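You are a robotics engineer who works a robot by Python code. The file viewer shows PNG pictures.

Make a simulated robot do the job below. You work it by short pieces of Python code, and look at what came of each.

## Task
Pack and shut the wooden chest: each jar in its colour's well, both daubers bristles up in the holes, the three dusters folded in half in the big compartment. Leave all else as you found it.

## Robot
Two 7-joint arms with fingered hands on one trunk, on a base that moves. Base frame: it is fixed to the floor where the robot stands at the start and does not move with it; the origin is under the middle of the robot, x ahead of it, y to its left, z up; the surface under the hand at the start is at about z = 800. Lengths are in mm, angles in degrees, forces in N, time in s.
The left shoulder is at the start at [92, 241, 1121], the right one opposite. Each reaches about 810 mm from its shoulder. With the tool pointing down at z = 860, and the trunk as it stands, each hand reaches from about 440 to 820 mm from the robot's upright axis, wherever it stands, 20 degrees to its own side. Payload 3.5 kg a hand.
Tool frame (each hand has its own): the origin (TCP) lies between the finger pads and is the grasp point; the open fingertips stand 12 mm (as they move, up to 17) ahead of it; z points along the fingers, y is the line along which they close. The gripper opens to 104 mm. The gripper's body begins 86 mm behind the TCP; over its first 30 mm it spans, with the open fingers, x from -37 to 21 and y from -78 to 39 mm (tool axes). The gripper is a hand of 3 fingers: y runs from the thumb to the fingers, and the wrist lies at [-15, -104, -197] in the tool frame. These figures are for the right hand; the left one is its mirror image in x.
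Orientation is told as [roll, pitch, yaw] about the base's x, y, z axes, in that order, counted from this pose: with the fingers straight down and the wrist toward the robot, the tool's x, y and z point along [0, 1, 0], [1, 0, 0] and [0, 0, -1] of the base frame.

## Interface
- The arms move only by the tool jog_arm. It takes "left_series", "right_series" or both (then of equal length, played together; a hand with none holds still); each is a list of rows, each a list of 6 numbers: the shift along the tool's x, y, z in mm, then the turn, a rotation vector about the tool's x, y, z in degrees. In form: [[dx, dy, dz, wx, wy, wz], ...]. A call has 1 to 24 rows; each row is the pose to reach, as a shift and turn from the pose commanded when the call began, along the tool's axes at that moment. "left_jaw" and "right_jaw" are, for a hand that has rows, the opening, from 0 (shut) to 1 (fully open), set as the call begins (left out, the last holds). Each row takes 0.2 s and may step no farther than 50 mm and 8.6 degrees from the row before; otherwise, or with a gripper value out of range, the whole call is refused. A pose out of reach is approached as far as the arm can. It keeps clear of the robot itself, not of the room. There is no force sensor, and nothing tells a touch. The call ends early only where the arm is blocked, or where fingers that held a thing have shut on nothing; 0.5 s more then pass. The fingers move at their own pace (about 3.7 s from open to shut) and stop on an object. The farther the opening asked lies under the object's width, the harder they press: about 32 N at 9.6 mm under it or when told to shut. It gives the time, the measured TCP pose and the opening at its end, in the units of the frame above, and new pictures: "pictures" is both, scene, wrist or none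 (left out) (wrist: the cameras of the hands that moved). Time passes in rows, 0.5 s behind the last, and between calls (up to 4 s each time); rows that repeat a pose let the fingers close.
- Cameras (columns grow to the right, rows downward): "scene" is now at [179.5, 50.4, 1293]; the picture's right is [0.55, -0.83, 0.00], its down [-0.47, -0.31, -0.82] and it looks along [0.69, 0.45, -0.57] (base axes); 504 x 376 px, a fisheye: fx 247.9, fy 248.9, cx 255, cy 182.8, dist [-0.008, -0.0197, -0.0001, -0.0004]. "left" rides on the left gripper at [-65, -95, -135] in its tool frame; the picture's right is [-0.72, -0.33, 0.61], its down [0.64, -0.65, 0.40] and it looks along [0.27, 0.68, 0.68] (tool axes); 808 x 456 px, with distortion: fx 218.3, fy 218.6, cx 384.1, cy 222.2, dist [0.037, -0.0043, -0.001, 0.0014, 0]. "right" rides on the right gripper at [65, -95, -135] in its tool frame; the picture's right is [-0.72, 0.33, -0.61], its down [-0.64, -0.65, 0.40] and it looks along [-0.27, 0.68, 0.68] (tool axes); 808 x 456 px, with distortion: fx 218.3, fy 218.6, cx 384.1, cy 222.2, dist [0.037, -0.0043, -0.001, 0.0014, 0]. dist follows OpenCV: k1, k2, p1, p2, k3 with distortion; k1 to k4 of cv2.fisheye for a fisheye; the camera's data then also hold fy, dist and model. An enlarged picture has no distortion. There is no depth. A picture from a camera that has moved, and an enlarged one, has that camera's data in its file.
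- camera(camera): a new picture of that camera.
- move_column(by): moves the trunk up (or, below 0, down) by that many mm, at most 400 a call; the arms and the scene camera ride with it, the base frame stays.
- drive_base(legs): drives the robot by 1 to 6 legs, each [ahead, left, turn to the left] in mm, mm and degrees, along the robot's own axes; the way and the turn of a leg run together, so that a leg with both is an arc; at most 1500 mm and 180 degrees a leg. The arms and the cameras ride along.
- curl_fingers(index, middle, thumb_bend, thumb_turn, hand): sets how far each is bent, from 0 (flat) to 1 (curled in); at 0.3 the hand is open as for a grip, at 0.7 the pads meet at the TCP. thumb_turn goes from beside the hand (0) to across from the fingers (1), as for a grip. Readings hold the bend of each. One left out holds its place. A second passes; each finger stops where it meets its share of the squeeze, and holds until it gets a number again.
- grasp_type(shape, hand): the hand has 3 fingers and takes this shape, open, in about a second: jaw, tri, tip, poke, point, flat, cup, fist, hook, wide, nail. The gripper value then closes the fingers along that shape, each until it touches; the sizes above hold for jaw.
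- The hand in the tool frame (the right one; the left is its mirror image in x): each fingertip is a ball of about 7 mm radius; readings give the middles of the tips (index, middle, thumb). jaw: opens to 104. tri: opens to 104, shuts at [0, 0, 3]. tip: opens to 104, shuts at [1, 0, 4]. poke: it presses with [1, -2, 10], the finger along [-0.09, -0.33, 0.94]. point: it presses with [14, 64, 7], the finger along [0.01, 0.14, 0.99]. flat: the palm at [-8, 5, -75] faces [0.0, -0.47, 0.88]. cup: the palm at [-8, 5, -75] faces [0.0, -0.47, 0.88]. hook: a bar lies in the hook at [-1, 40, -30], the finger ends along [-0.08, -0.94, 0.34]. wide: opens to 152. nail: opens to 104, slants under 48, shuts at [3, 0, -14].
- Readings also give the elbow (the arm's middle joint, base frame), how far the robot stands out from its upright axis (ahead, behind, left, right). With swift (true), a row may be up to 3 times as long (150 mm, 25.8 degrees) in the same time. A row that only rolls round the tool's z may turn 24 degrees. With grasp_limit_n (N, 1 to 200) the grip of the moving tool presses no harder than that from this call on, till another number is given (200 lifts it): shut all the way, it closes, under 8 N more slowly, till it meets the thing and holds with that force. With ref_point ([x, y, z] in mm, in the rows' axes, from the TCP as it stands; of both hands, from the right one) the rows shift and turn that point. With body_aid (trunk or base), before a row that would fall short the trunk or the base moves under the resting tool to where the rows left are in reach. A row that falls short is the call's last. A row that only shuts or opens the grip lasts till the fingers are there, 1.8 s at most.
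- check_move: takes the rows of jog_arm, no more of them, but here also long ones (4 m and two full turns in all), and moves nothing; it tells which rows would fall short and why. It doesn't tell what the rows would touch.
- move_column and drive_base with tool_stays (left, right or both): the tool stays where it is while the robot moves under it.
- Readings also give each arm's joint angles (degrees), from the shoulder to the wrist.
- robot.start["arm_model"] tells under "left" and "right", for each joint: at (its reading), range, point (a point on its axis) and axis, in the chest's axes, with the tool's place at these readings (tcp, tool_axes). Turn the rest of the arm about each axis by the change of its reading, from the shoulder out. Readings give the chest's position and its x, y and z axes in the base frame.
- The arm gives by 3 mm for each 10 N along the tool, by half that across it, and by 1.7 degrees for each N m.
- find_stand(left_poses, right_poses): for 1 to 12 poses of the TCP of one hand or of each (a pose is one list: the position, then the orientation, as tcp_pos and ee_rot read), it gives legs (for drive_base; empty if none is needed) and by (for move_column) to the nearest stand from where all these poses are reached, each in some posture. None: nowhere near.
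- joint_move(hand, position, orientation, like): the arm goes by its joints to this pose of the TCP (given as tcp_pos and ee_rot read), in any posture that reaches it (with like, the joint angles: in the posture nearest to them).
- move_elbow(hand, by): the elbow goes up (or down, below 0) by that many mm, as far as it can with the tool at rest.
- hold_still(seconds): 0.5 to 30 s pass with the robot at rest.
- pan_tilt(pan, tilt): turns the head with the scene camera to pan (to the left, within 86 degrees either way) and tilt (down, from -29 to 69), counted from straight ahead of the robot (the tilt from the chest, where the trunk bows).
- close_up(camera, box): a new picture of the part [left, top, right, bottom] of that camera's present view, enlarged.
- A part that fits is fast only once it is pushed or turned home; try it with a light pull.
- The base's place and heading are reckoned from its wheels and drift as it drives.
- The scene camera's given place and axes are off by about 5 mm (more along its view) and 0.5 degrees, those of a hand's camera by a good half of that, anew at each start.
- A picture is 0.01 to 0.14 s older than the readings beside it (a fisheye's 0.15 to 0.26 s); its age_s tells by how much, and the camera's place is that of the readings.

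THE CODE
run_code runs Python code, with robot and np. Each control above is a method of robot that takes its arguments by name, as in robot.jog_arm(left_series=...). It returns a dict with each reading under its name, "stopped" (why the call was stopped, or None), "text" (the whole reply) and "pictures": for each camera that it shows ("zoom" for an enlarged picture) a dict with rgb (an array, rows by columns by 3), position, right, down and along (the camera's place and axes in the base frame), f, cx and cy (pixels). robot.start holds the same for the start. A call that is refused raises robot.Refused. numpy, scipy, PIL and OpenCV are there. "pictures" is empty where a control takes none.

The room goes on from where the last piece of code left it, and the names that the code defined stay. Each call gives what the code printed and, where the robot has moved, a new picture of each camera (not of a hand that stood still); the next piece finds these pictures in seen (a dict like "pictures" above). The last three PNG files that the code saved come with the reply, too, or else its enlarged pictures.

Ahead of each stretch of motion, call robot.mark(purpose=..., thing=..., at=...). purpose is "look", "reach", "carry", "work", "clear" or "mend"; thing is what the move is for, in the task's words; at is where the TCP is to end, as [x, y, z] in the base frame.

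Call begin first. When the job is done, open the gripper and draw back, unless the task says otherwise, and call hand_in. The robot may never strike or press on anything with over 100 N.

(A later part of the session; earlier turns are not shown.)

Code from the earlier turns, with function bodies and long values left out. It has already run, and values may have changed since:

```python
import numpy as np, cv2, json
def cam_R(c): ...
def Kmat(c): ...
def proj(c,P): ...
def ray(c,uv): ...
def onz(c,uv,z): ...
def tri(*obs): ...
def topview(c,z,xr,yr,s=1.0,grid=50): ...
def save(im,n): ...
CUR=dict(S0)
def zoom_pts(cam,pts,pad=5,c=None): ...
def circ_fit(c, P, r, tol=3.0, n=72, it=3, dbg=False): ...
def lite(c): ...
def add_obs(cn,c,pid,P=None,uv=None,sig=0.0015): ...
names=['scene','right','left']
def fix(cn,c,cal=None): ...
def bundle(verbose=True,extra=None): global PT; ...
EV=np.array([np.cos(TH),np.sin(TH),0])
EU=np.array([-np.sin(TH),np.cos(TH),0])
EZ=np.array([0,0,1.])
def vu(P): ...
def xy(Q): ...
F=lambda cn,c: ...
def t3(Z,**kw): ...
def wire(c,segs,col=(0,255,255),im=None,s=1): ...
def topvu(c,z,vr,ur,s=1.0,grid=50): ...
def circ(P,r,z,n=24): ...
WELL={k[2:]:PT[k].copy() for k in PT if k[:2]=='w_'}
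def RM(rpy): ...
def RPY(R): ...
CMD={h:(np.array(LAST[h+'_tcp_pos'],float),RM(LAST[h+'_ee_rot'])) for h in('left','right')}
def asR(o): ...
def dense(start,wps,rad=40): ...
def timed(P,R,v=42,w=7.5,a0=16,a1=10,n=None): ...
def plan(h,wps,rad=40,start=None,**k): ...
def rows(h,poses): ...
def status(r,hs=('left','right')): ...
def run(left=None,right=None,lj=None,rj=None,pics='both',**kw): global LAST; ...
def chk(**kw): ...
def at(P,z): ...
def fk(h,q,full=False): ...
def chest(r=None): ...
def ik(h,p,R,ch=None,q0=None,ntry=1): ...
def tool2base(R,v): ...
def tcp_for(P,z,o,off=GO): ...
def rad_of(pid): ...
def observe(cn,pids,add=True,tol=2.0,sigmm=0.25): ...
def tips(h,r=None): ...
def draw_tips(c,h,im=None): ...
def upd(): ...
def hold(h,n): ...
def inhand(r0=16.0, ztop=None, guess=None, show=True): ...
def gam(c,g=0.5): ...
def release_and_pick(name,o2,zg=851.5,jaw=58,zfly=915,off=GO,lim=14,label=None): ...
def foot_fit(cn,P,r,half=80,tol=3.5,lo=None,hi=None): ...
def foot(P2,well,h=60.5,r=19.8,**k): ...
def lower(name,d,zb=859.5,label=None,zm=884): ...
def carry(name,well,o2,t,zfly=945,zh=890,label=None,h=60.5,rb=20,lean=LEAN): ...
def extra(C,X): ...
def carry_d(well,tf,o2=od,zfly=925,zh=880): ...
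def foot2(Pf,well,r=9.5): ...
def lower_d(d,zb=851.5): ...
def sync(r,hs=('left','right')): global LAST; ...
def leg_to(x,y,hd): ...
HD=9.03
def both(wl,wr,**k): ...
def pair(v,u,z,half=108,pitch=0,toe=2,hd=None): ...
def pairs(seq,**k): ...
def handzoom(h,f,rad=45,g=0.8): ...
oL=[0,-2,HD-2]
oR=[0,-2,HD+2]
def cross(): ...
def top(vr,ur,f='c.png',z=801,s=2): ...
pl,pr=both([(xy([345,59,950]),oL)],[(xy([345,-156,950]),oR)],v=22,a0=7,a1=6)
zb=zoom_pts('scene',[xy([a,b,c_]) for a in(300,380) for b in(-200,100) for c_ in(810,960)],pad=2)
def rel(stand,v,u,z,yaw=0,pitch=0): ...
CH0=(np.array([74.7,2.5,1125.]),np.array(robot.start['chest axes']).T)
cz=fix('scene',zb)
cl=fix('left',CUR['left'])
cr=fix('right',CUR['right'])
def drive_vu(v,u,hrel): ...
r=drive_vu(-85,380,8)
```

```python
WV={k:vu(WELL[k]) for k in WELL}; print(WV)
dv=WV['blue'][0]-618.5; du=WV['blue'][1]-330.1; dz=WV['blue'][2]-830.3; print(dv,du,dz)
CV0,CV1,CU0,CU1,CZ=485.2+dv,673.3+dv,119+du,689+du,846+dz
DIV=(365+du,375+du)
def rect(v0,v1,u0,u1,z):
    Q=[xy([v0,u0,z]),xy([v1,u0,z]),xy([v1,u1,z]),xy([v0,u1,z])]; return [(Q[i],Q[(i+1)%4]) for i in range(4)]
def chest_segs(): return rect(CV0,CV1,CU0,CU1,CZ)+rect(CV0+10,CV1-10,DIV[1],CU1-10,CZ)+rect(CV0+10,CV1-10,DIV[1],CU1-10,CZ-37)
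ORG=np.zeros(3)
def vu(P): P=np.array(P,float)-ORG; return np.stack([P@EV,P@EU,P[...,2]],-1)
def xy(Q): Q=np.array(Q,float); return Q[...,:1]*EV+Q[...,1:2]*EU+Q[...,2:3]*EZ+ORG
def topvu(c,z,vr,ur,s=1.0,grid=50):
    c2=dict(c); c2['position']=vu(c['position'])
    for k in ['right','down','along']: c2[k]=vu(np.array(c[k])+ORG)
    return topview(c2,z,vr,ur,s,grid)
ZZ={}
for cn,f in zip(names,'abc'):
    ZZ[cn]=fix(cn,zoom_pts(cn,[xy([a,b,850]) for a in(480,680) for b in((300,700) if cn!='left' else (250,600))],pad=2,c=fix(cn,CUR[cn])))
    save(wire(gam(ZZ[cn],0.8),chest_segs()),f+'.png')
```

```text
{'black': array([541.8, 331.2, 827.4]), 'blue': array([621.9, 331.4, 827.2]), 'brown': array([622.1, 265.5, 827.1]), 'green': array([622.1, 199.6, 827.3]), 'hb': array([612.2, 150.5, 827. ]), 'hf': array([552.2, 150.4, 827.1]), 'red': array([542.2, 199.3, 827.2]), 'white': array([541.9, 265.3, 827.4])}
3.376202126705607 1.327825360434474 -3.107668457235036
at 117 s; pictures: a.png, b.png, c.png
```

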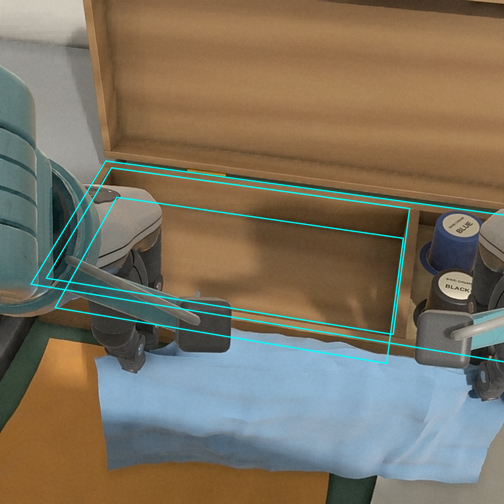

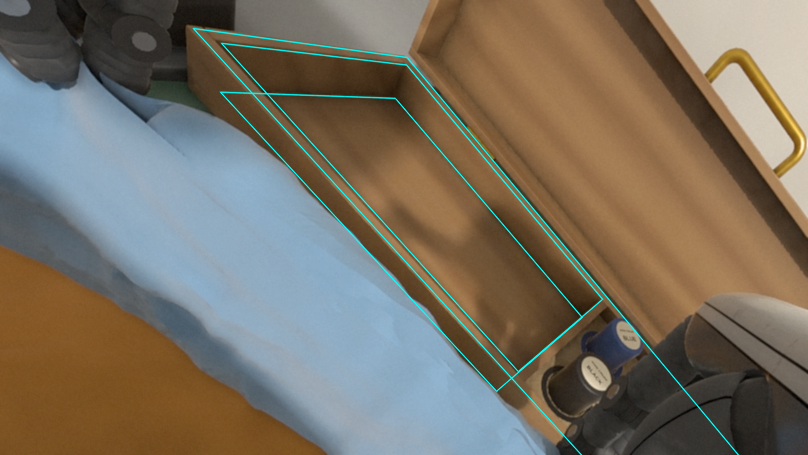

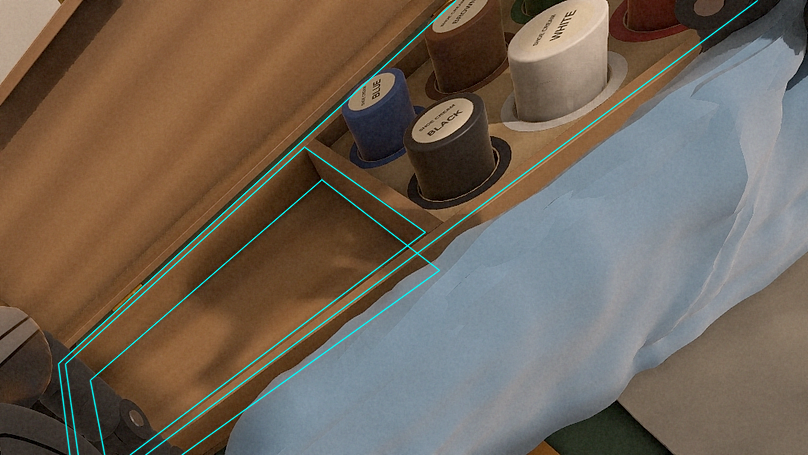

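```python
def midframe():
    pL,pR=CMD['left'][0],CMD['right'][0]; d=pL-pR; yaw=np.degrees(np.arctan2(-d[0],d[1]))
    return (pL+pR)/2,RM([0,0,yaw])
def rigid(wps,rad=40,**k):
    m=midframe(); poses=timed(*dense(m,wps,rad),**k); out=[]
    for h in('left','right'):
        t_=m[1].T@(CMD[h][0]-m[0]); Rr=m[1].T@CMD[h][1]; out.append([(p+R@t_,R@Rr) for p,R in poses])
    return out
def okmove(pl,pr):
    r=robot.check_move(left_series=rows('left',pl),right_series=rows('right',pr)); s=r['text'].split('left fingertips')[0]; print(s); return 'every row is in reach' in s
oh=[0,0,HD]; UC=528
pl,pr=rigid([(xy([450,UC,945]),oh,40),(xy([525,UC,912]),oh,30),(xy([575,UC,870]),oh,20),(xy([604,UC,840]),oh,10),(xy([619,UC,826]),oh)],v=24,a0=8,a1=3)
print(len(pl)); print([np.round(vu((a[0]+b[0])/2)).astype(int).tolist() for a,b in zip(pl,pr)])
if okmove(pl,pr):
    robot.mark(purpose='carry',thing='blue duster',at=pl[-1][0].round().tolist())
    r=run(left=pl,right=pr)
    cross(); top((470,700),(340,720),z=810)
```

```text
19
[[374, 435, 950], [382, 445, 950], [395, 461, 949], [410, 479, 948], [425, 498, 947], [442, 514, 944], [463, 524, 938], [485, 528, 930], [507, 528, 920], [527, 528, 908], [547, 528, 894], [564, 528, 879], [579, 528, 866], [591, 528, 854], [600, 528, 844], [608, 528, 836], [614, 528, 831], [618, 528, 827], [619, 528, 826]]
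every row is in reach

t 121.5 stopped None
  left [511.5 723.3 827.9] [0.2, -1.9, 6.9] open 0.0 err [-0.2 -0.9  2.1] q [83, 19, -70, 52, 52, -53, 26]
  right [544.6 513.7 826.5] [0.2, -1.9, 11.5] open 0.0 err [-0.6  0.7  0.3] q [92, 5, -95, 53, -130, 60, -113]
at 121 s; pictures: scene, right, left, a.png, b.png, c.png
```

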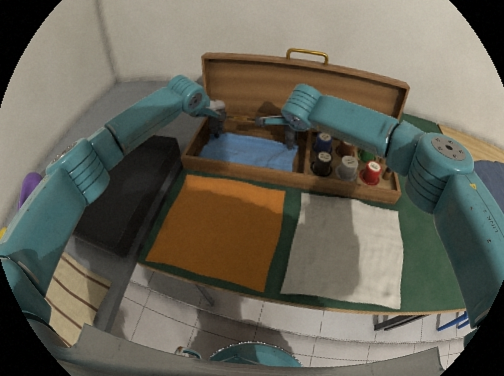

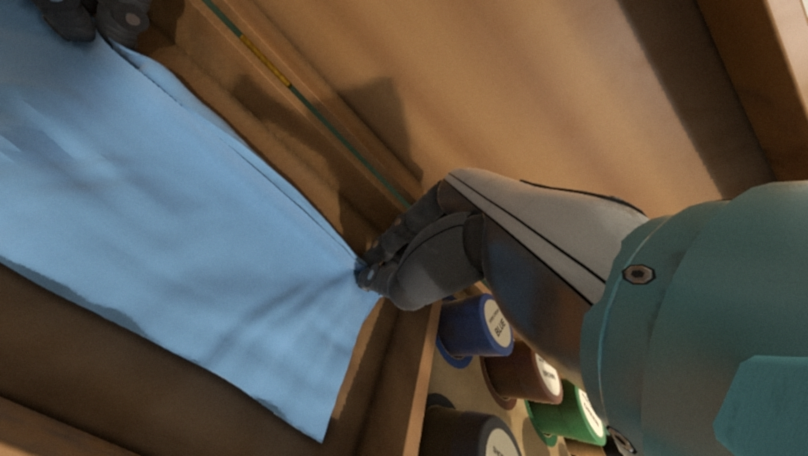

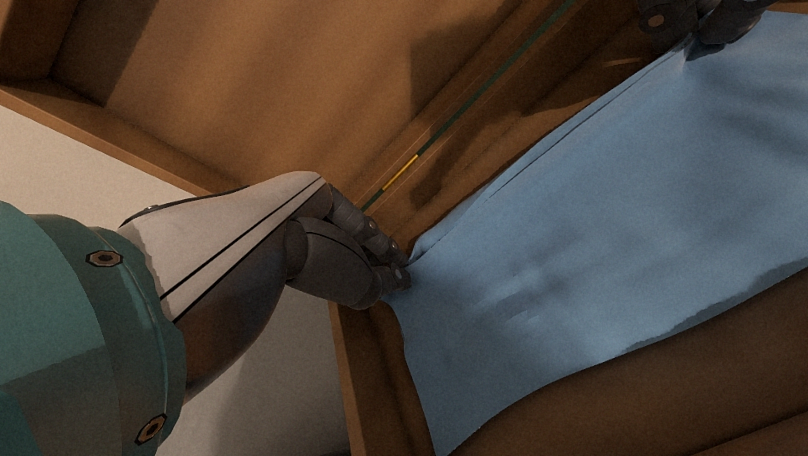

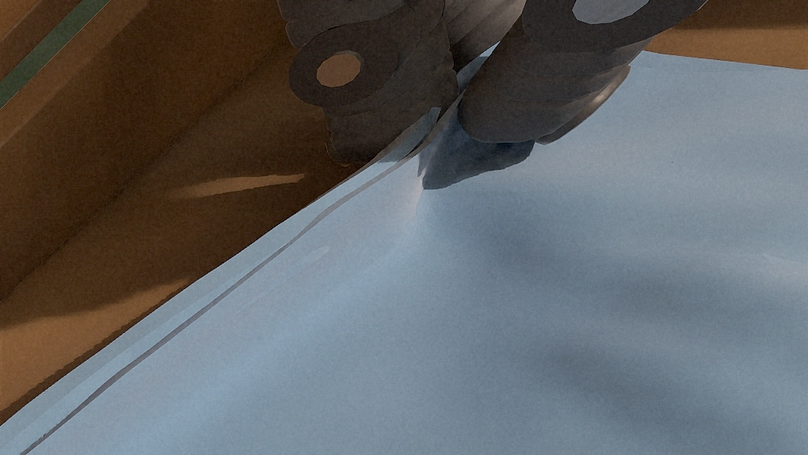

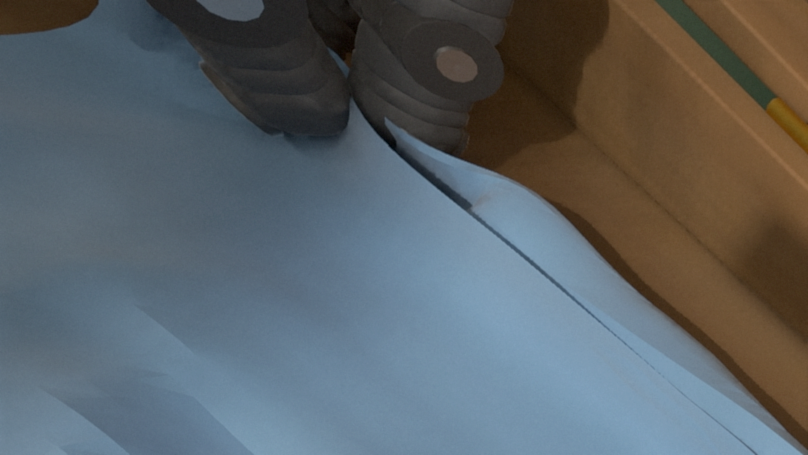

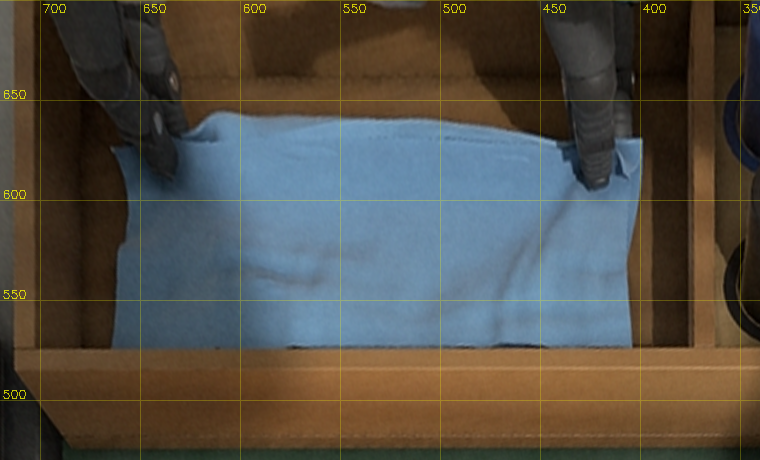

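```python
m=vu(midframe()[0])
pl,pr=rigid([(xy([m[0],m[1],860]),oh,15),(xy([590,m[1],900]),oh)],v=20,a0=5,a1=10)
pl=hold('left',5)+pl; pr=hold('right',5)+pr
robot.mark(purpose='clear',thing='blue duster',at=pl[-1][0].round().tolist())
r=run(left=pl,right=pr,lj=27,rj=27)
top((470,700),(340,720),z=810)
def tops(vr,ur,z,f='a.png',s=2):
    save(np.vstack([topvu(gam(fix(cn,CUR[cn]),0.7),z,vr,ur,s,50) for cn in('left','right')]),f)
tops((470,700),(340,720),810)
```

```text
t 125.6 stopped None
  left [482.1 719.  900.4] [0.2, -1.9, 6.9] open 29.4 err [-0.9 -0.6  0.6] q [88, 28, -70, 70, 54, -64, 33]
  right [517.  508.5 900.3] [0.2, -1.9, 11.5] open 27.2 err [0.4 0.  0.1] q [100, 11, -93, 69, -127, 70, -109]
at 126 s; pictures: scene, right, left, c.png, a.png
```

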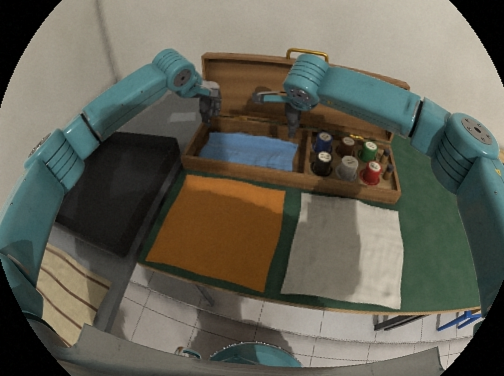

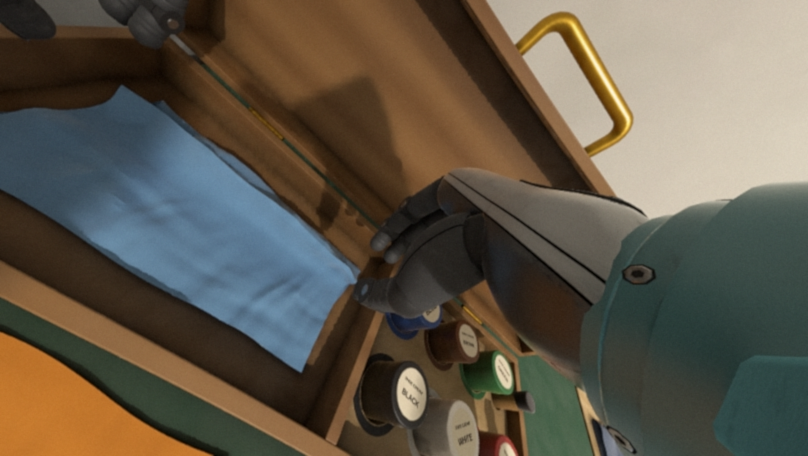

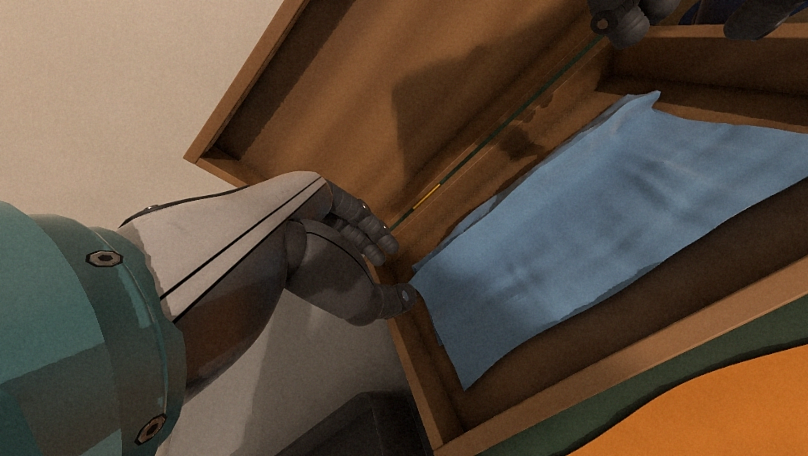

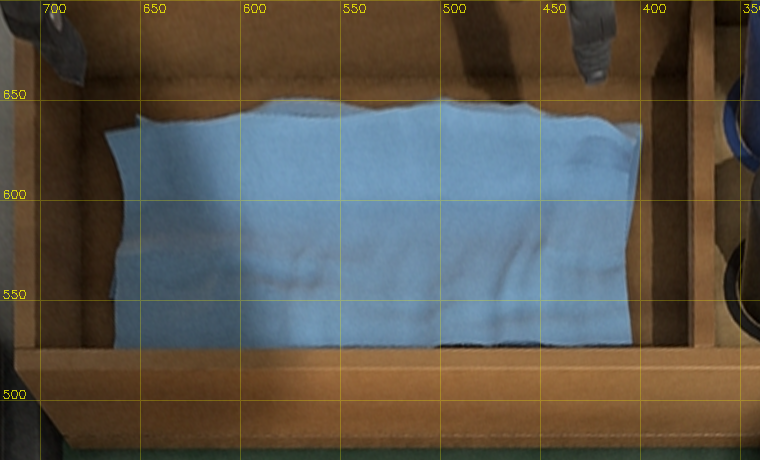

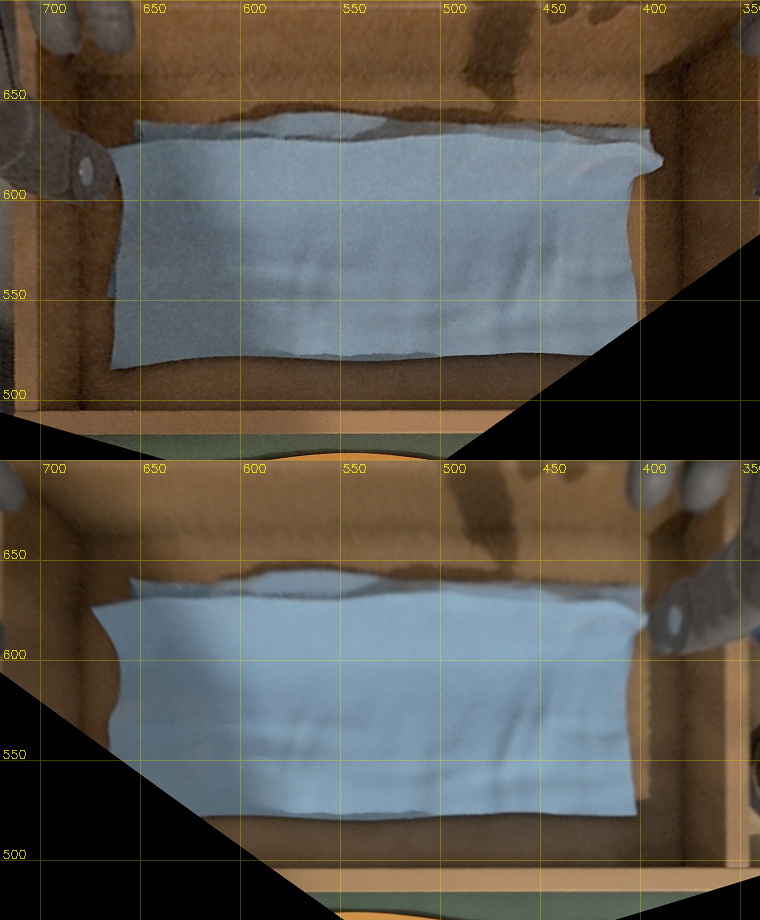

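```python
def zbox(cn,vr,ur,zr,f,g=0.7):
    z=zoom_pts(cn,[xy([a,b,c_]) for a in vr for b in ur for c_ in zr],pad=1,c=fix(cn,CUR[cn])); save(gam(z,g)['rgb'],f); return fix(cn,z)
za=zbox('left',(510,650),(600,675),(806,825),'a.png',0.55)
zb=zbox('left',(540,650),(390,500),(806,825),'b.png',0.6)
zc=zbox('right',(510,650),(390,500),(806,825),'c.png',0.6)
```

```text
at 126 s; pictures: a.png, b.png, c.png
```

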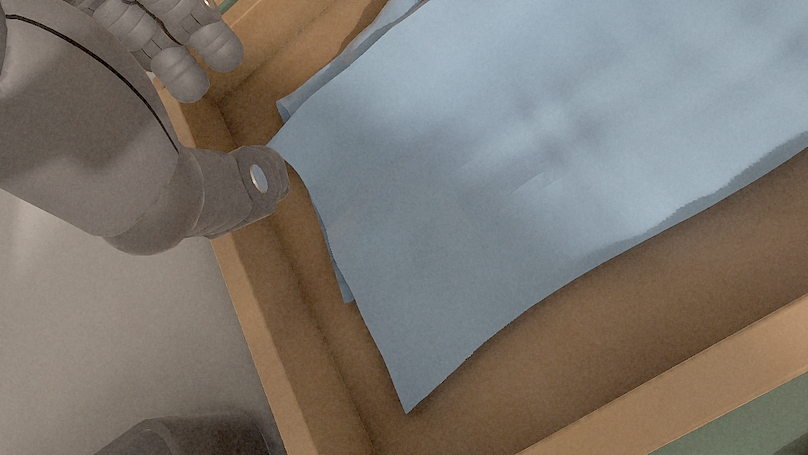

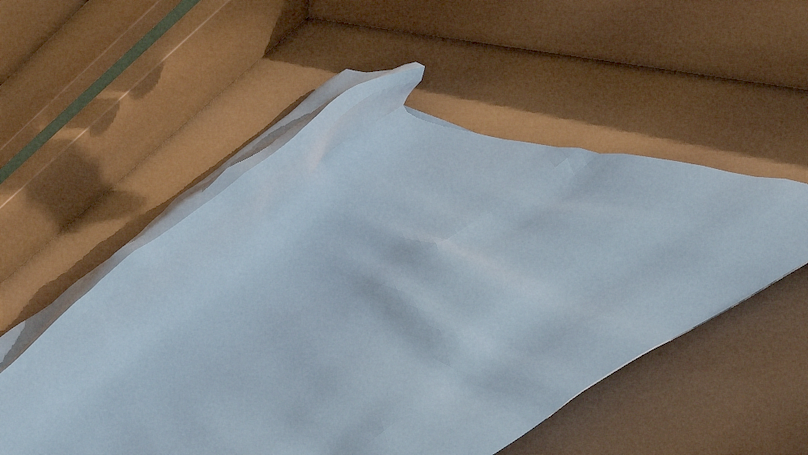

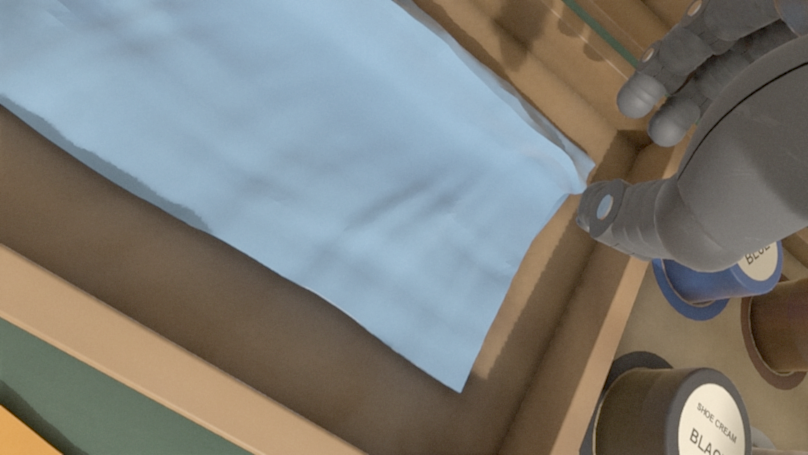

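```python
cs=fix('scene',CUR['scene']); cl=fix('left',CUR['left']); cr=fix('right',CUR['right'])
def tv(*obs,z=810):
    X,e=tri(*[(c,proj(c,xy([v,u,z]))[0]) for c,(v,u) in obs]); return vu(X),e
print('A left',tv((cr,(627,674)),(cs,(634,668))))
print('B left',tv((cr,(641,655)),(cs,(643,652)),(cl,(640,653))))
print('A right',tv((cl,(619,389)),(cs,(628,403))))
print('B right',tv((cl,(635,396)),(cs,(638,400)),(cr,(637,400))))
print('top FL',tv((cl,(516,664)),(cl,(516,664.01))) if 0 else '')
for u in(620,580,540,500,460,430):
    pass
zs=zbox('scene',(560,660),(590,680),(806,830),'a.png',0.7)
zs2=zbox('scene',(560,660),(390,480),(806,830),'b.png',0.7)
zr=zbox('right',(560,650),(560,680),(806,830),'c.png',0.6)
```

```text
A left (array([617.1, 660.1, 825.1]), [0.6, 0.6])
B left (array([636.7, 650.2, 815.5]), [0.5, 1.0, 0.9])
A right (array([609.3, 403. , 826.5]), [0.2, 0.2])
B right (array([632.6, 400.6, 815. ]), [1.0, 0.7, 1.6])
top FL
at 126 s; pictures: a.png, b.png, c.png
```

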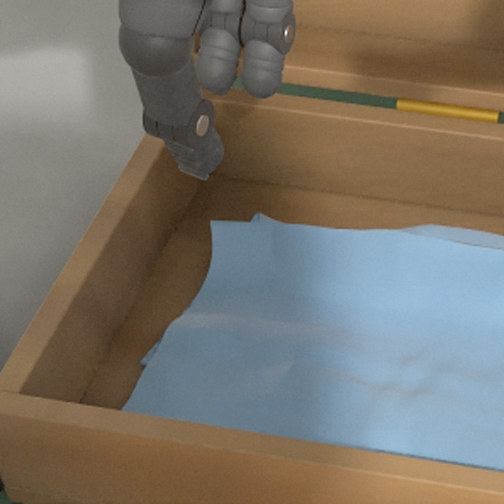

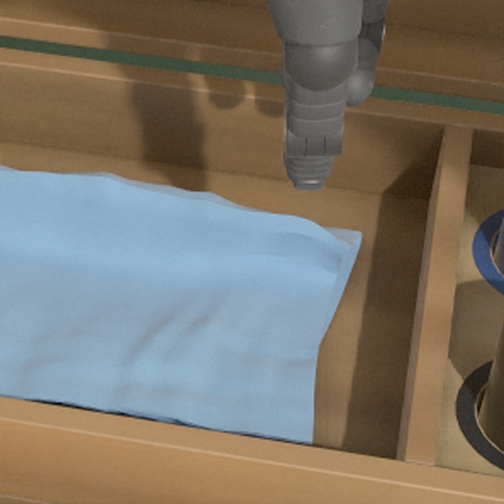

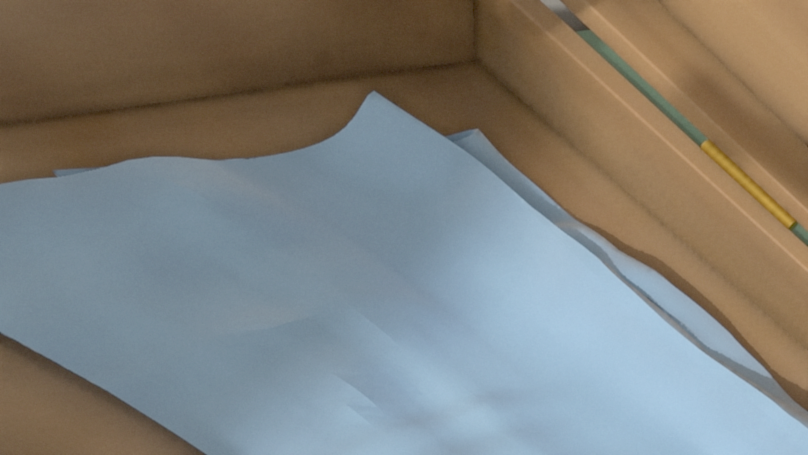

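```python
oL=[0,-6,HD-2]; oR=[0,-6,HD+2]
pl,pr=both([(xy([618,636,860]),oL,15),(xy([618,636,826]),oL)],[(xy([615,421,860]),oR,15),(xy([615,421,826.5]),oR)],v=20,a0=8,a1=4)
if okmove(pl,pr):
    robot.mark(purpose='mend',thing='blue duster',at=pl[-1][0].round().tolist())
    r=run(left=pl,right=pr,lj=20,rj=20)
    cross(); zbox('scene',(560,660),(390,680),(806,840),'c.png',0.7)
```

```text
every row is in reach

t 127.5 stopped None
  left [509.8 723.9 826.6] [0.0, -5.8, 6.9] open 19.4 err [-0.7 -1.2  0.6] q [81, 22, -71, 59, 48, -50, 31]
  right [541.7 512.3 826.8] [0.0, -5.9, 11.1] open 18.1 err [ 0.4 -0.   0.3] q [93, 7, -98, 60, -135, 60, -106]
at 127 s; pictures: scene, right, left, a.png, b.png, c.png
```

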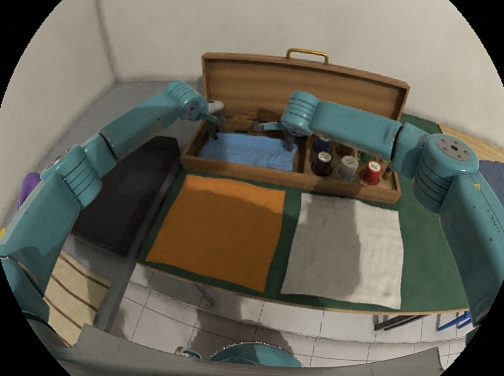

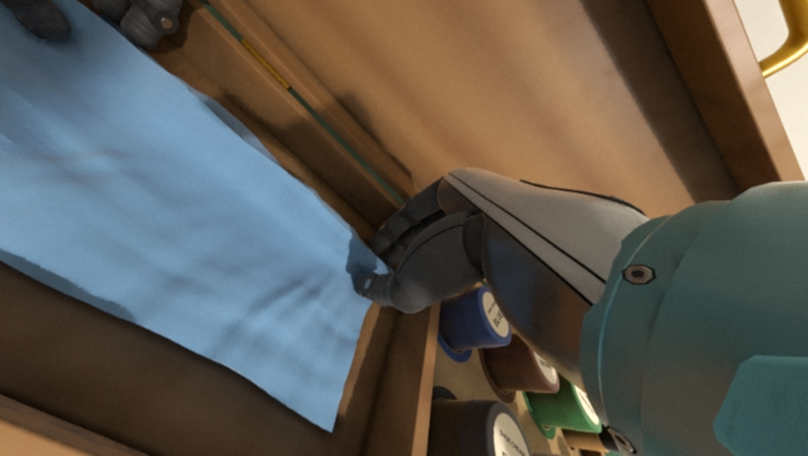

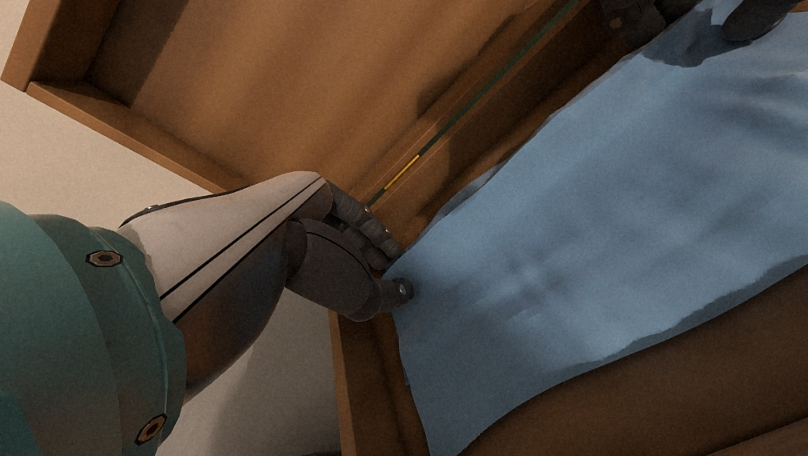

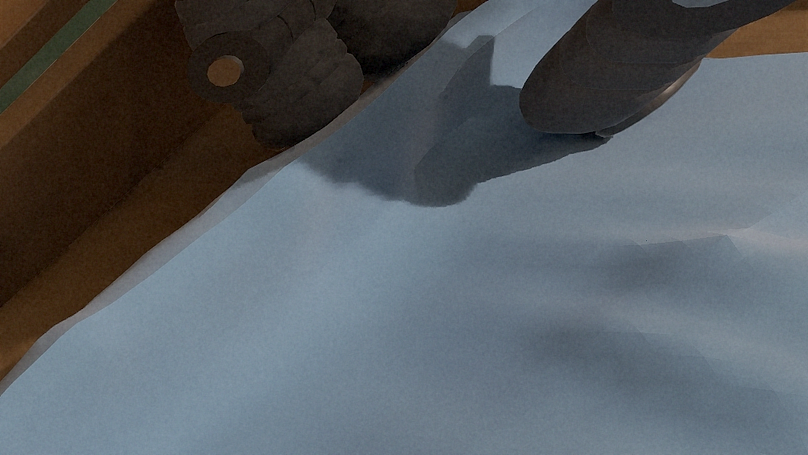

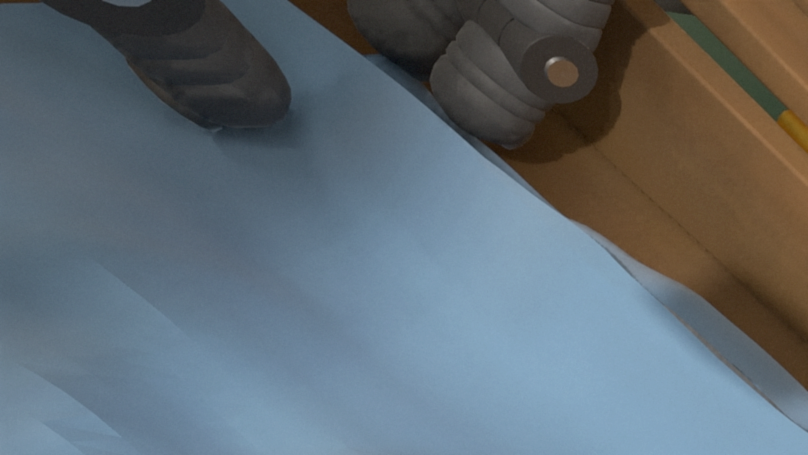

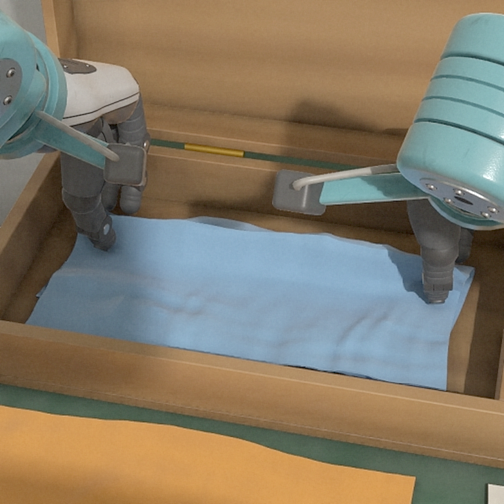

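```python
robot.mark(purpose='mend',thing='blue duster',at=CMD['left'][0].round().tolist())
r=run(left=hold('left',1),right=hold('right',1),lj=0,rj=0,pics=None)
print(r['left_fingertips'],r['right_fingertips'])
pl,pr=both([(xy([612,636,858]),oL)],[(xy([611,421,858]),oR)],v=14,a0=5,a1=6)
robot.mark(purpose='mend',thing='blue duster',at=pl[-1][0].round().tolist())
r=run(left=pl,right=pr)
print(r['left_fingertips'],r['right_fingertips'])
cross(); z=zbox('scene',(540,660),(390,680),(806,870),'c.png',0.7)
```

```text
t 129.4 stopped None
  left [509.9 723.7 826.6] [0.0, -5.8, 6.9] open 0.0 err [-0.6 -1.4  0.6] q [81, 22, -71, 59, 48, -50, 31]
  right [541.5 512.6 827. ] [0.0, -5.9, 11.1] open 0.0 err [0.2 0.3 0.5] q [93, 7, -98, 60, -135, 60, -106]
[[-7.2, 0.3, 4.2], [10.0, -0.4, 4.4], [1.3, -6.8, 4.0]] [[7.1, 6.4, 4.3], [-11.1, -0.7, 2.1], [0.8, -6.1, 3.0]]
t 130.9 stopped None
  left [504.2 723.3 858.8] [0.0, -5.8, 6.9] open 0.0 err [-0.4 -0.9  0.8] q [84, 25, -72, 64, 49, -54, 33]
  right [537.2 511.9 858. ] [0.0, -5.9, 11.1] open 0.0 err [-0.2  0.2  0. ] q [96, 9, -96, 64, -134, 64, -106]
[[-7.2, 0.3, 4.2], [11.1, 0.7, 3.8], [1.3, -6.8, 4.0]] [[7.1, 6.4, 4.3], [-9.8, -0.3, 2.3], [0.8, -6.1, 3.0]]
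at 131 s; pictures: scene, right, left, a.png, b.png, c.png
```

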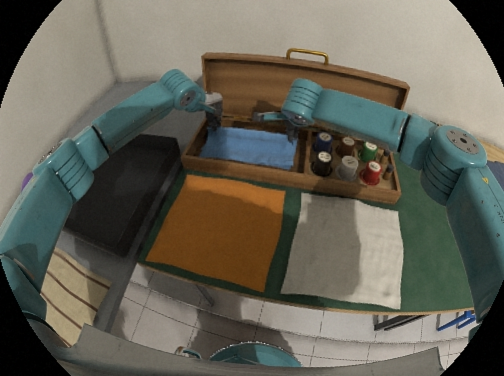

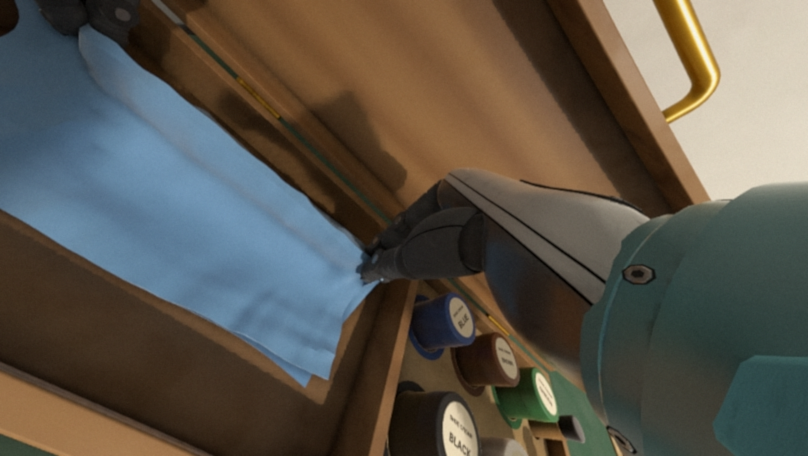

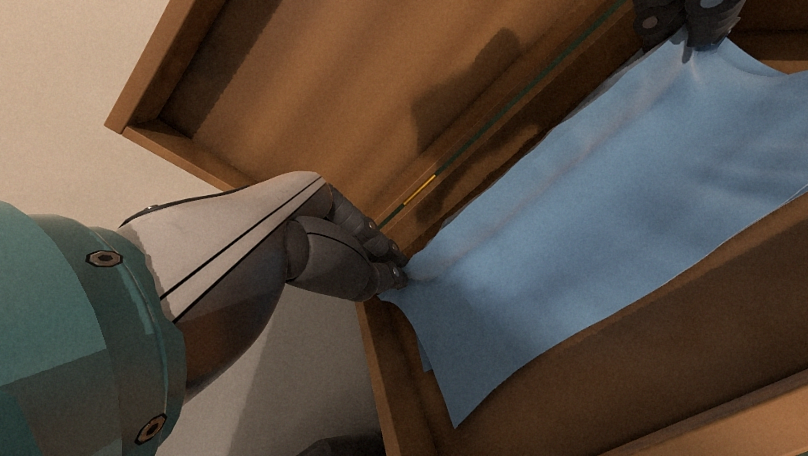

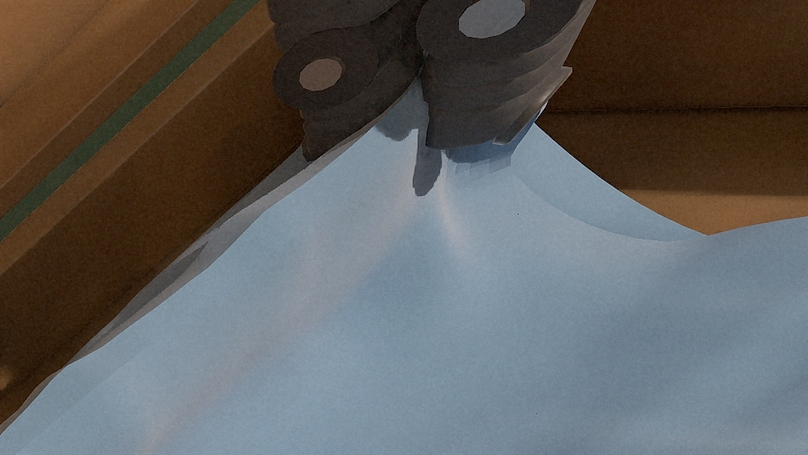

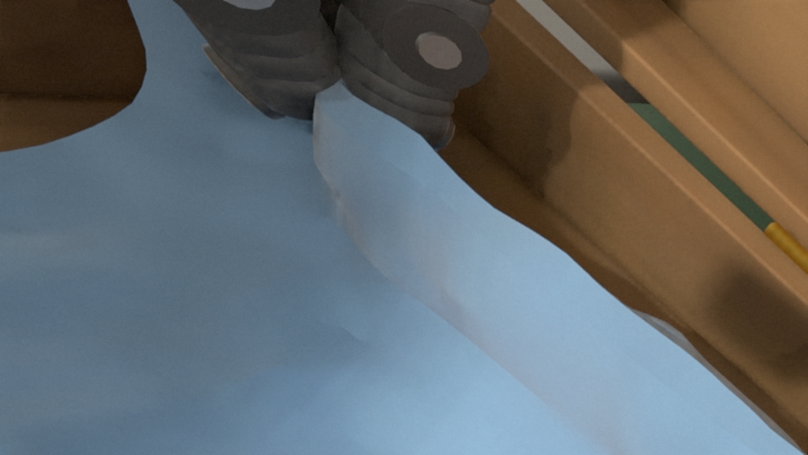

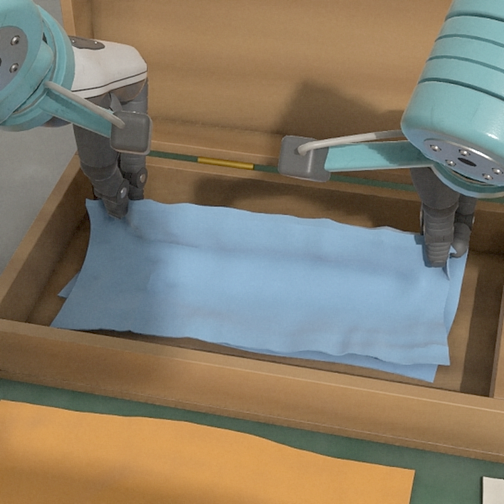

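```python
UC=528
pl,pr=rigid([(xy([590,UC,925]),oh,30),(xy([545,UC,990]),oh,30),(xy([455,UC,990]),oh)],v=24,a0=7,a1=6)
print(len(pl))
if okmove(pl,pr):
    robot.mark(purpose='mend',thing='blue duster',at=pl[-1][0].round().tolist())
    r=run(left=pl,right=pr)
    print(r['left_fingertips'],r['right_fingertips'])
    z=zbox('scene',(420,490),(380,680),(830,1000),'c.png',0.7)
```

```text
14
every row is in reach

t 134.0 stopped None
  left [349.  698.2 990. ] [0.0, -6.0, 7.5] open 0.0 err [-0.6 -0.8  0. ] q [91, 48, -66, 114, 56, -81, 53]
  right [383.  487.  990.3] [0.0, -6.0, 11.1] open 0.0 err [-0.4  0.3  0.3] q [110, 18, -88, 107, -124, 94, -88]
[[-7.2, 0.3, 4.2], [11.1, 0.7, 3.8], [1.3, -6.8, 4.0]] [[7.1, 6.4, 4.3], [-10.2, -0.9, 2.6], [0.8, -6.1, 3.0]]
at 134 s; pictures: scene, right, left, c.png
```

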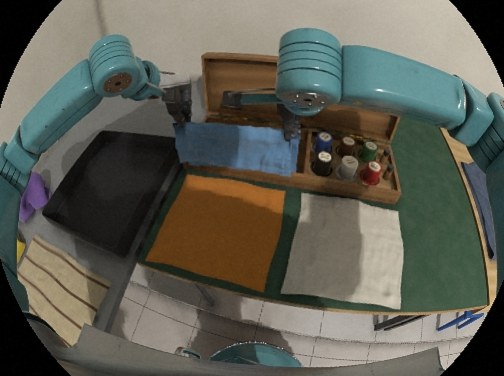

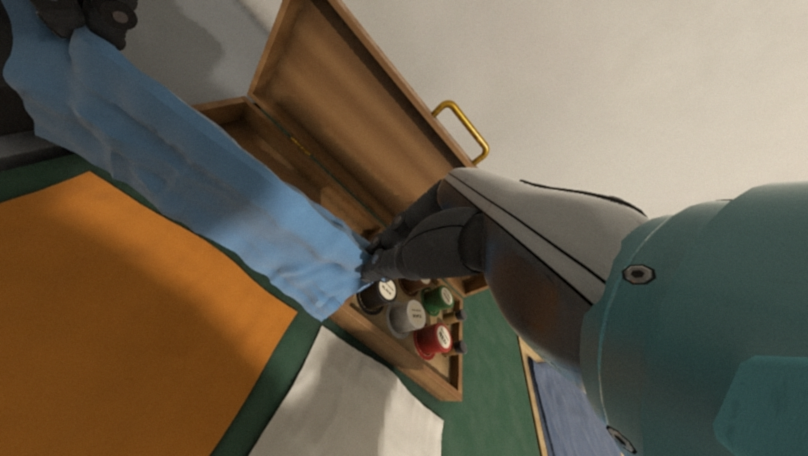

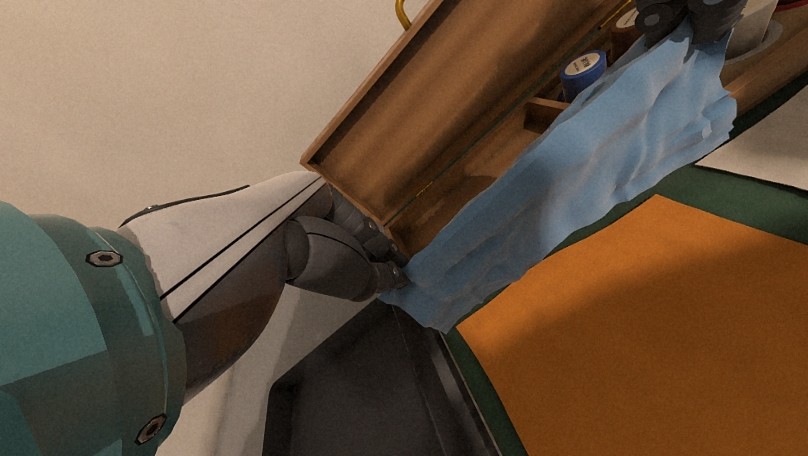

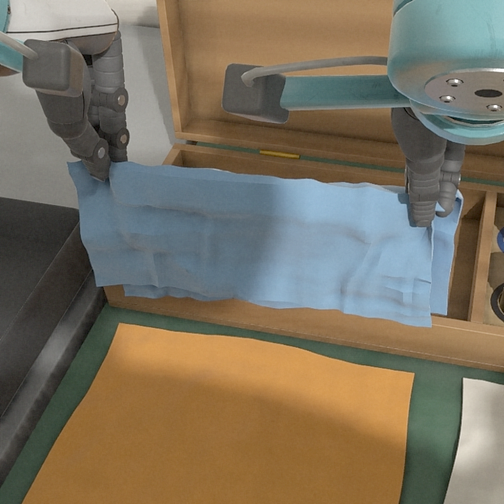

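```python
pl,pr=rigid([(xy([478,UC,948]),oh,25),(xy([527,UC,912]),oh,30),(xy([577,UC,870]),oh,20),(xy([607,UC,840]),oh,10),(xy([623,UC,826]),oh)],v=24,a0=8,a1=3)
if okmove(pl,pr):
    robot.mark(purpose='carry',thing='blue duster',at=pl[-1][0].round().tolist())
    r=run(left=pl,right=pr)
    top((470,700),(340,720),z=810); tops((470,700),(340,720),810)
```

```text
every row is in reach

t 138.6 stopped None
  left [514.9 724.5 826.3] [-0.1, -5.9, 7.5] open 0.0 err [-0.6 -0.9  0.3] q [82, 21, -72, 56, 49, -49, 31]
  right [548.2 513.7 826.3] [0.0, -5.9, 11.1] open 0.0 err [-1.1  0.6  0.3] q [93, 6, -98, 56, -134, 59, -107]
at 139 s; pictures: scene, right, left, c.png, a.png
```

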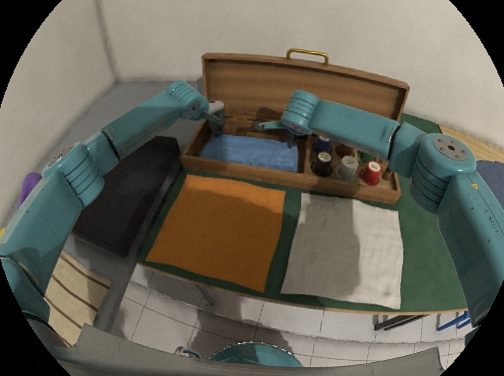

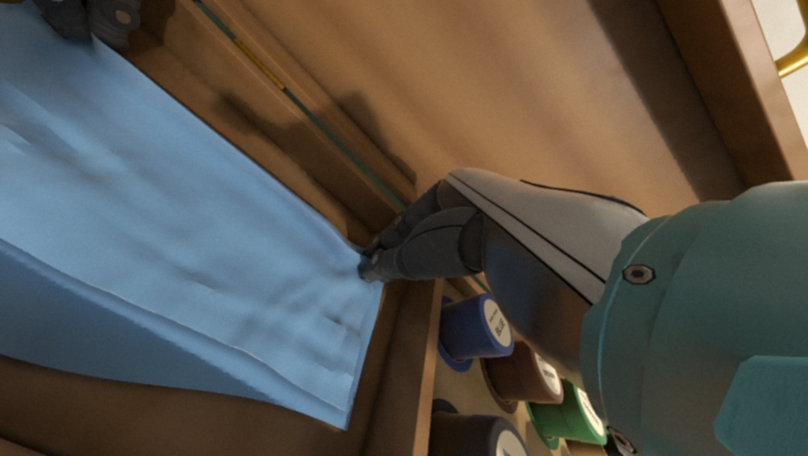

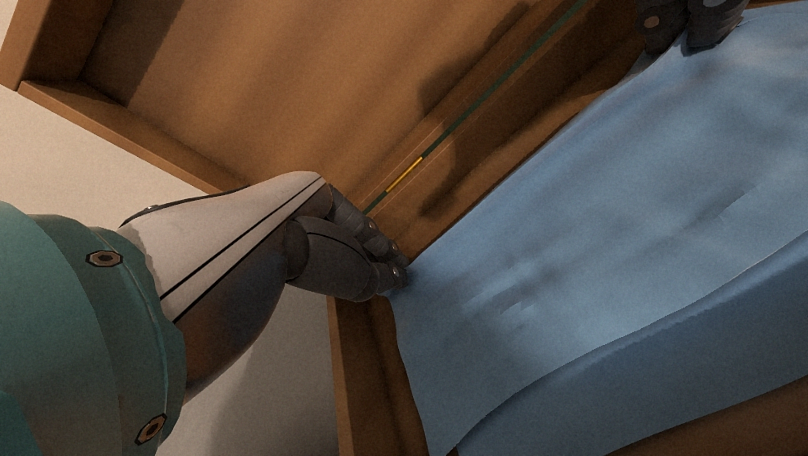

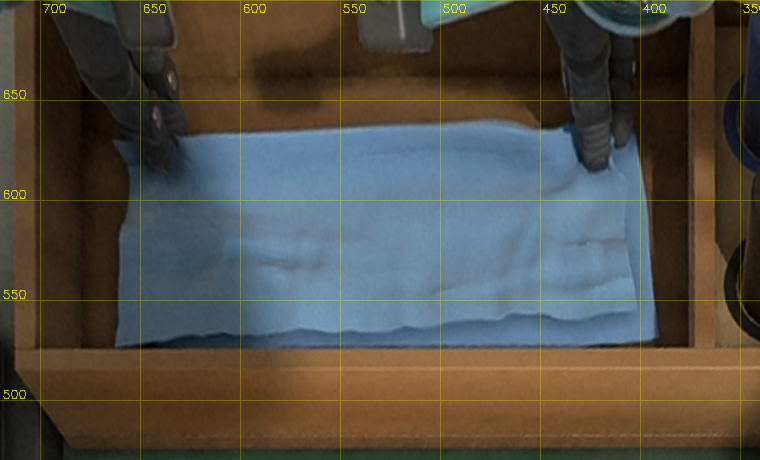

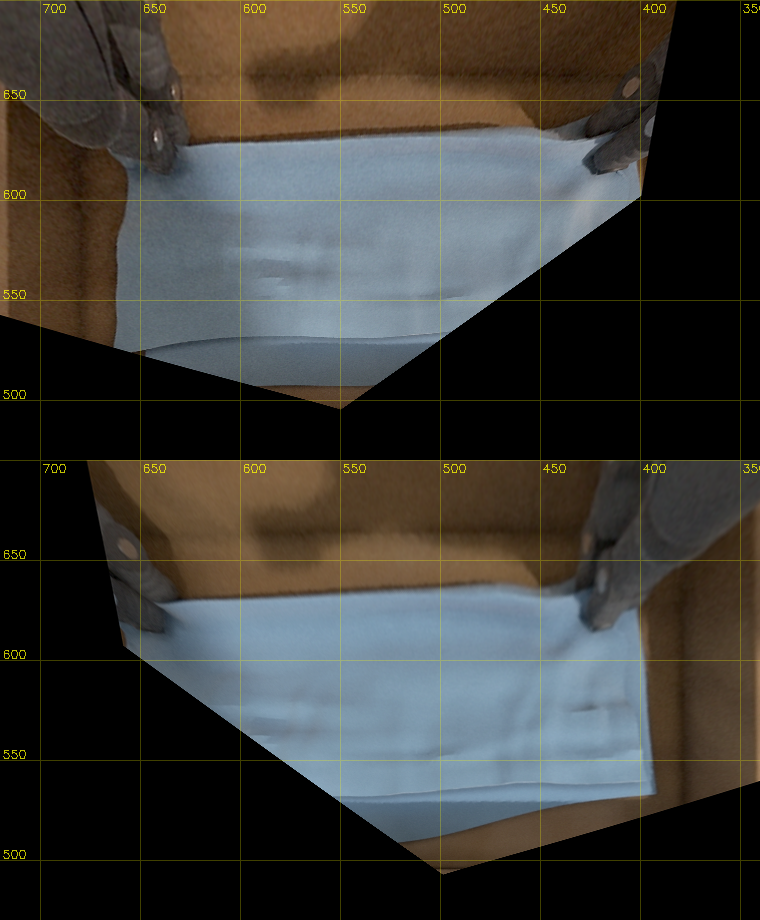

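```python
m=vu(midframe()[0])
pl,pr=rigid([(xy([m[0],m[1],865]),oh,20),(xy([560,m[1],905]),oh)],v=22,a0=5,a1=10)
pl=hold('left',5)+pl; pr=hold('right',5)+pr
robot.mark(purpose='clear',thing='blue duster',at=pl[-1][0].round().tolist())
r=run(left=pl,right=pr,lj=25,rj=25)
top((190,500),(90,710),z=801,s=2); tops((470,700),(340,720),810)
```

```text
t 142.4 stopped None
  left [452.9 714.5 905.6] [0.0, -5.9, 7.4] open 26.6 err [-0.4 -1.   0.6] q [86, 35, -71, 86, 48, -65, 43]
  right [486.9 503.1 904.9] [0.0, -6.0, 11.1] open 26.4 err [-0.2 -0.1 -0.1] q [101, 15, -96, 83, -132, 75, -98]
at 142 s; pictures: scene, right, left, c.png, a.png
```

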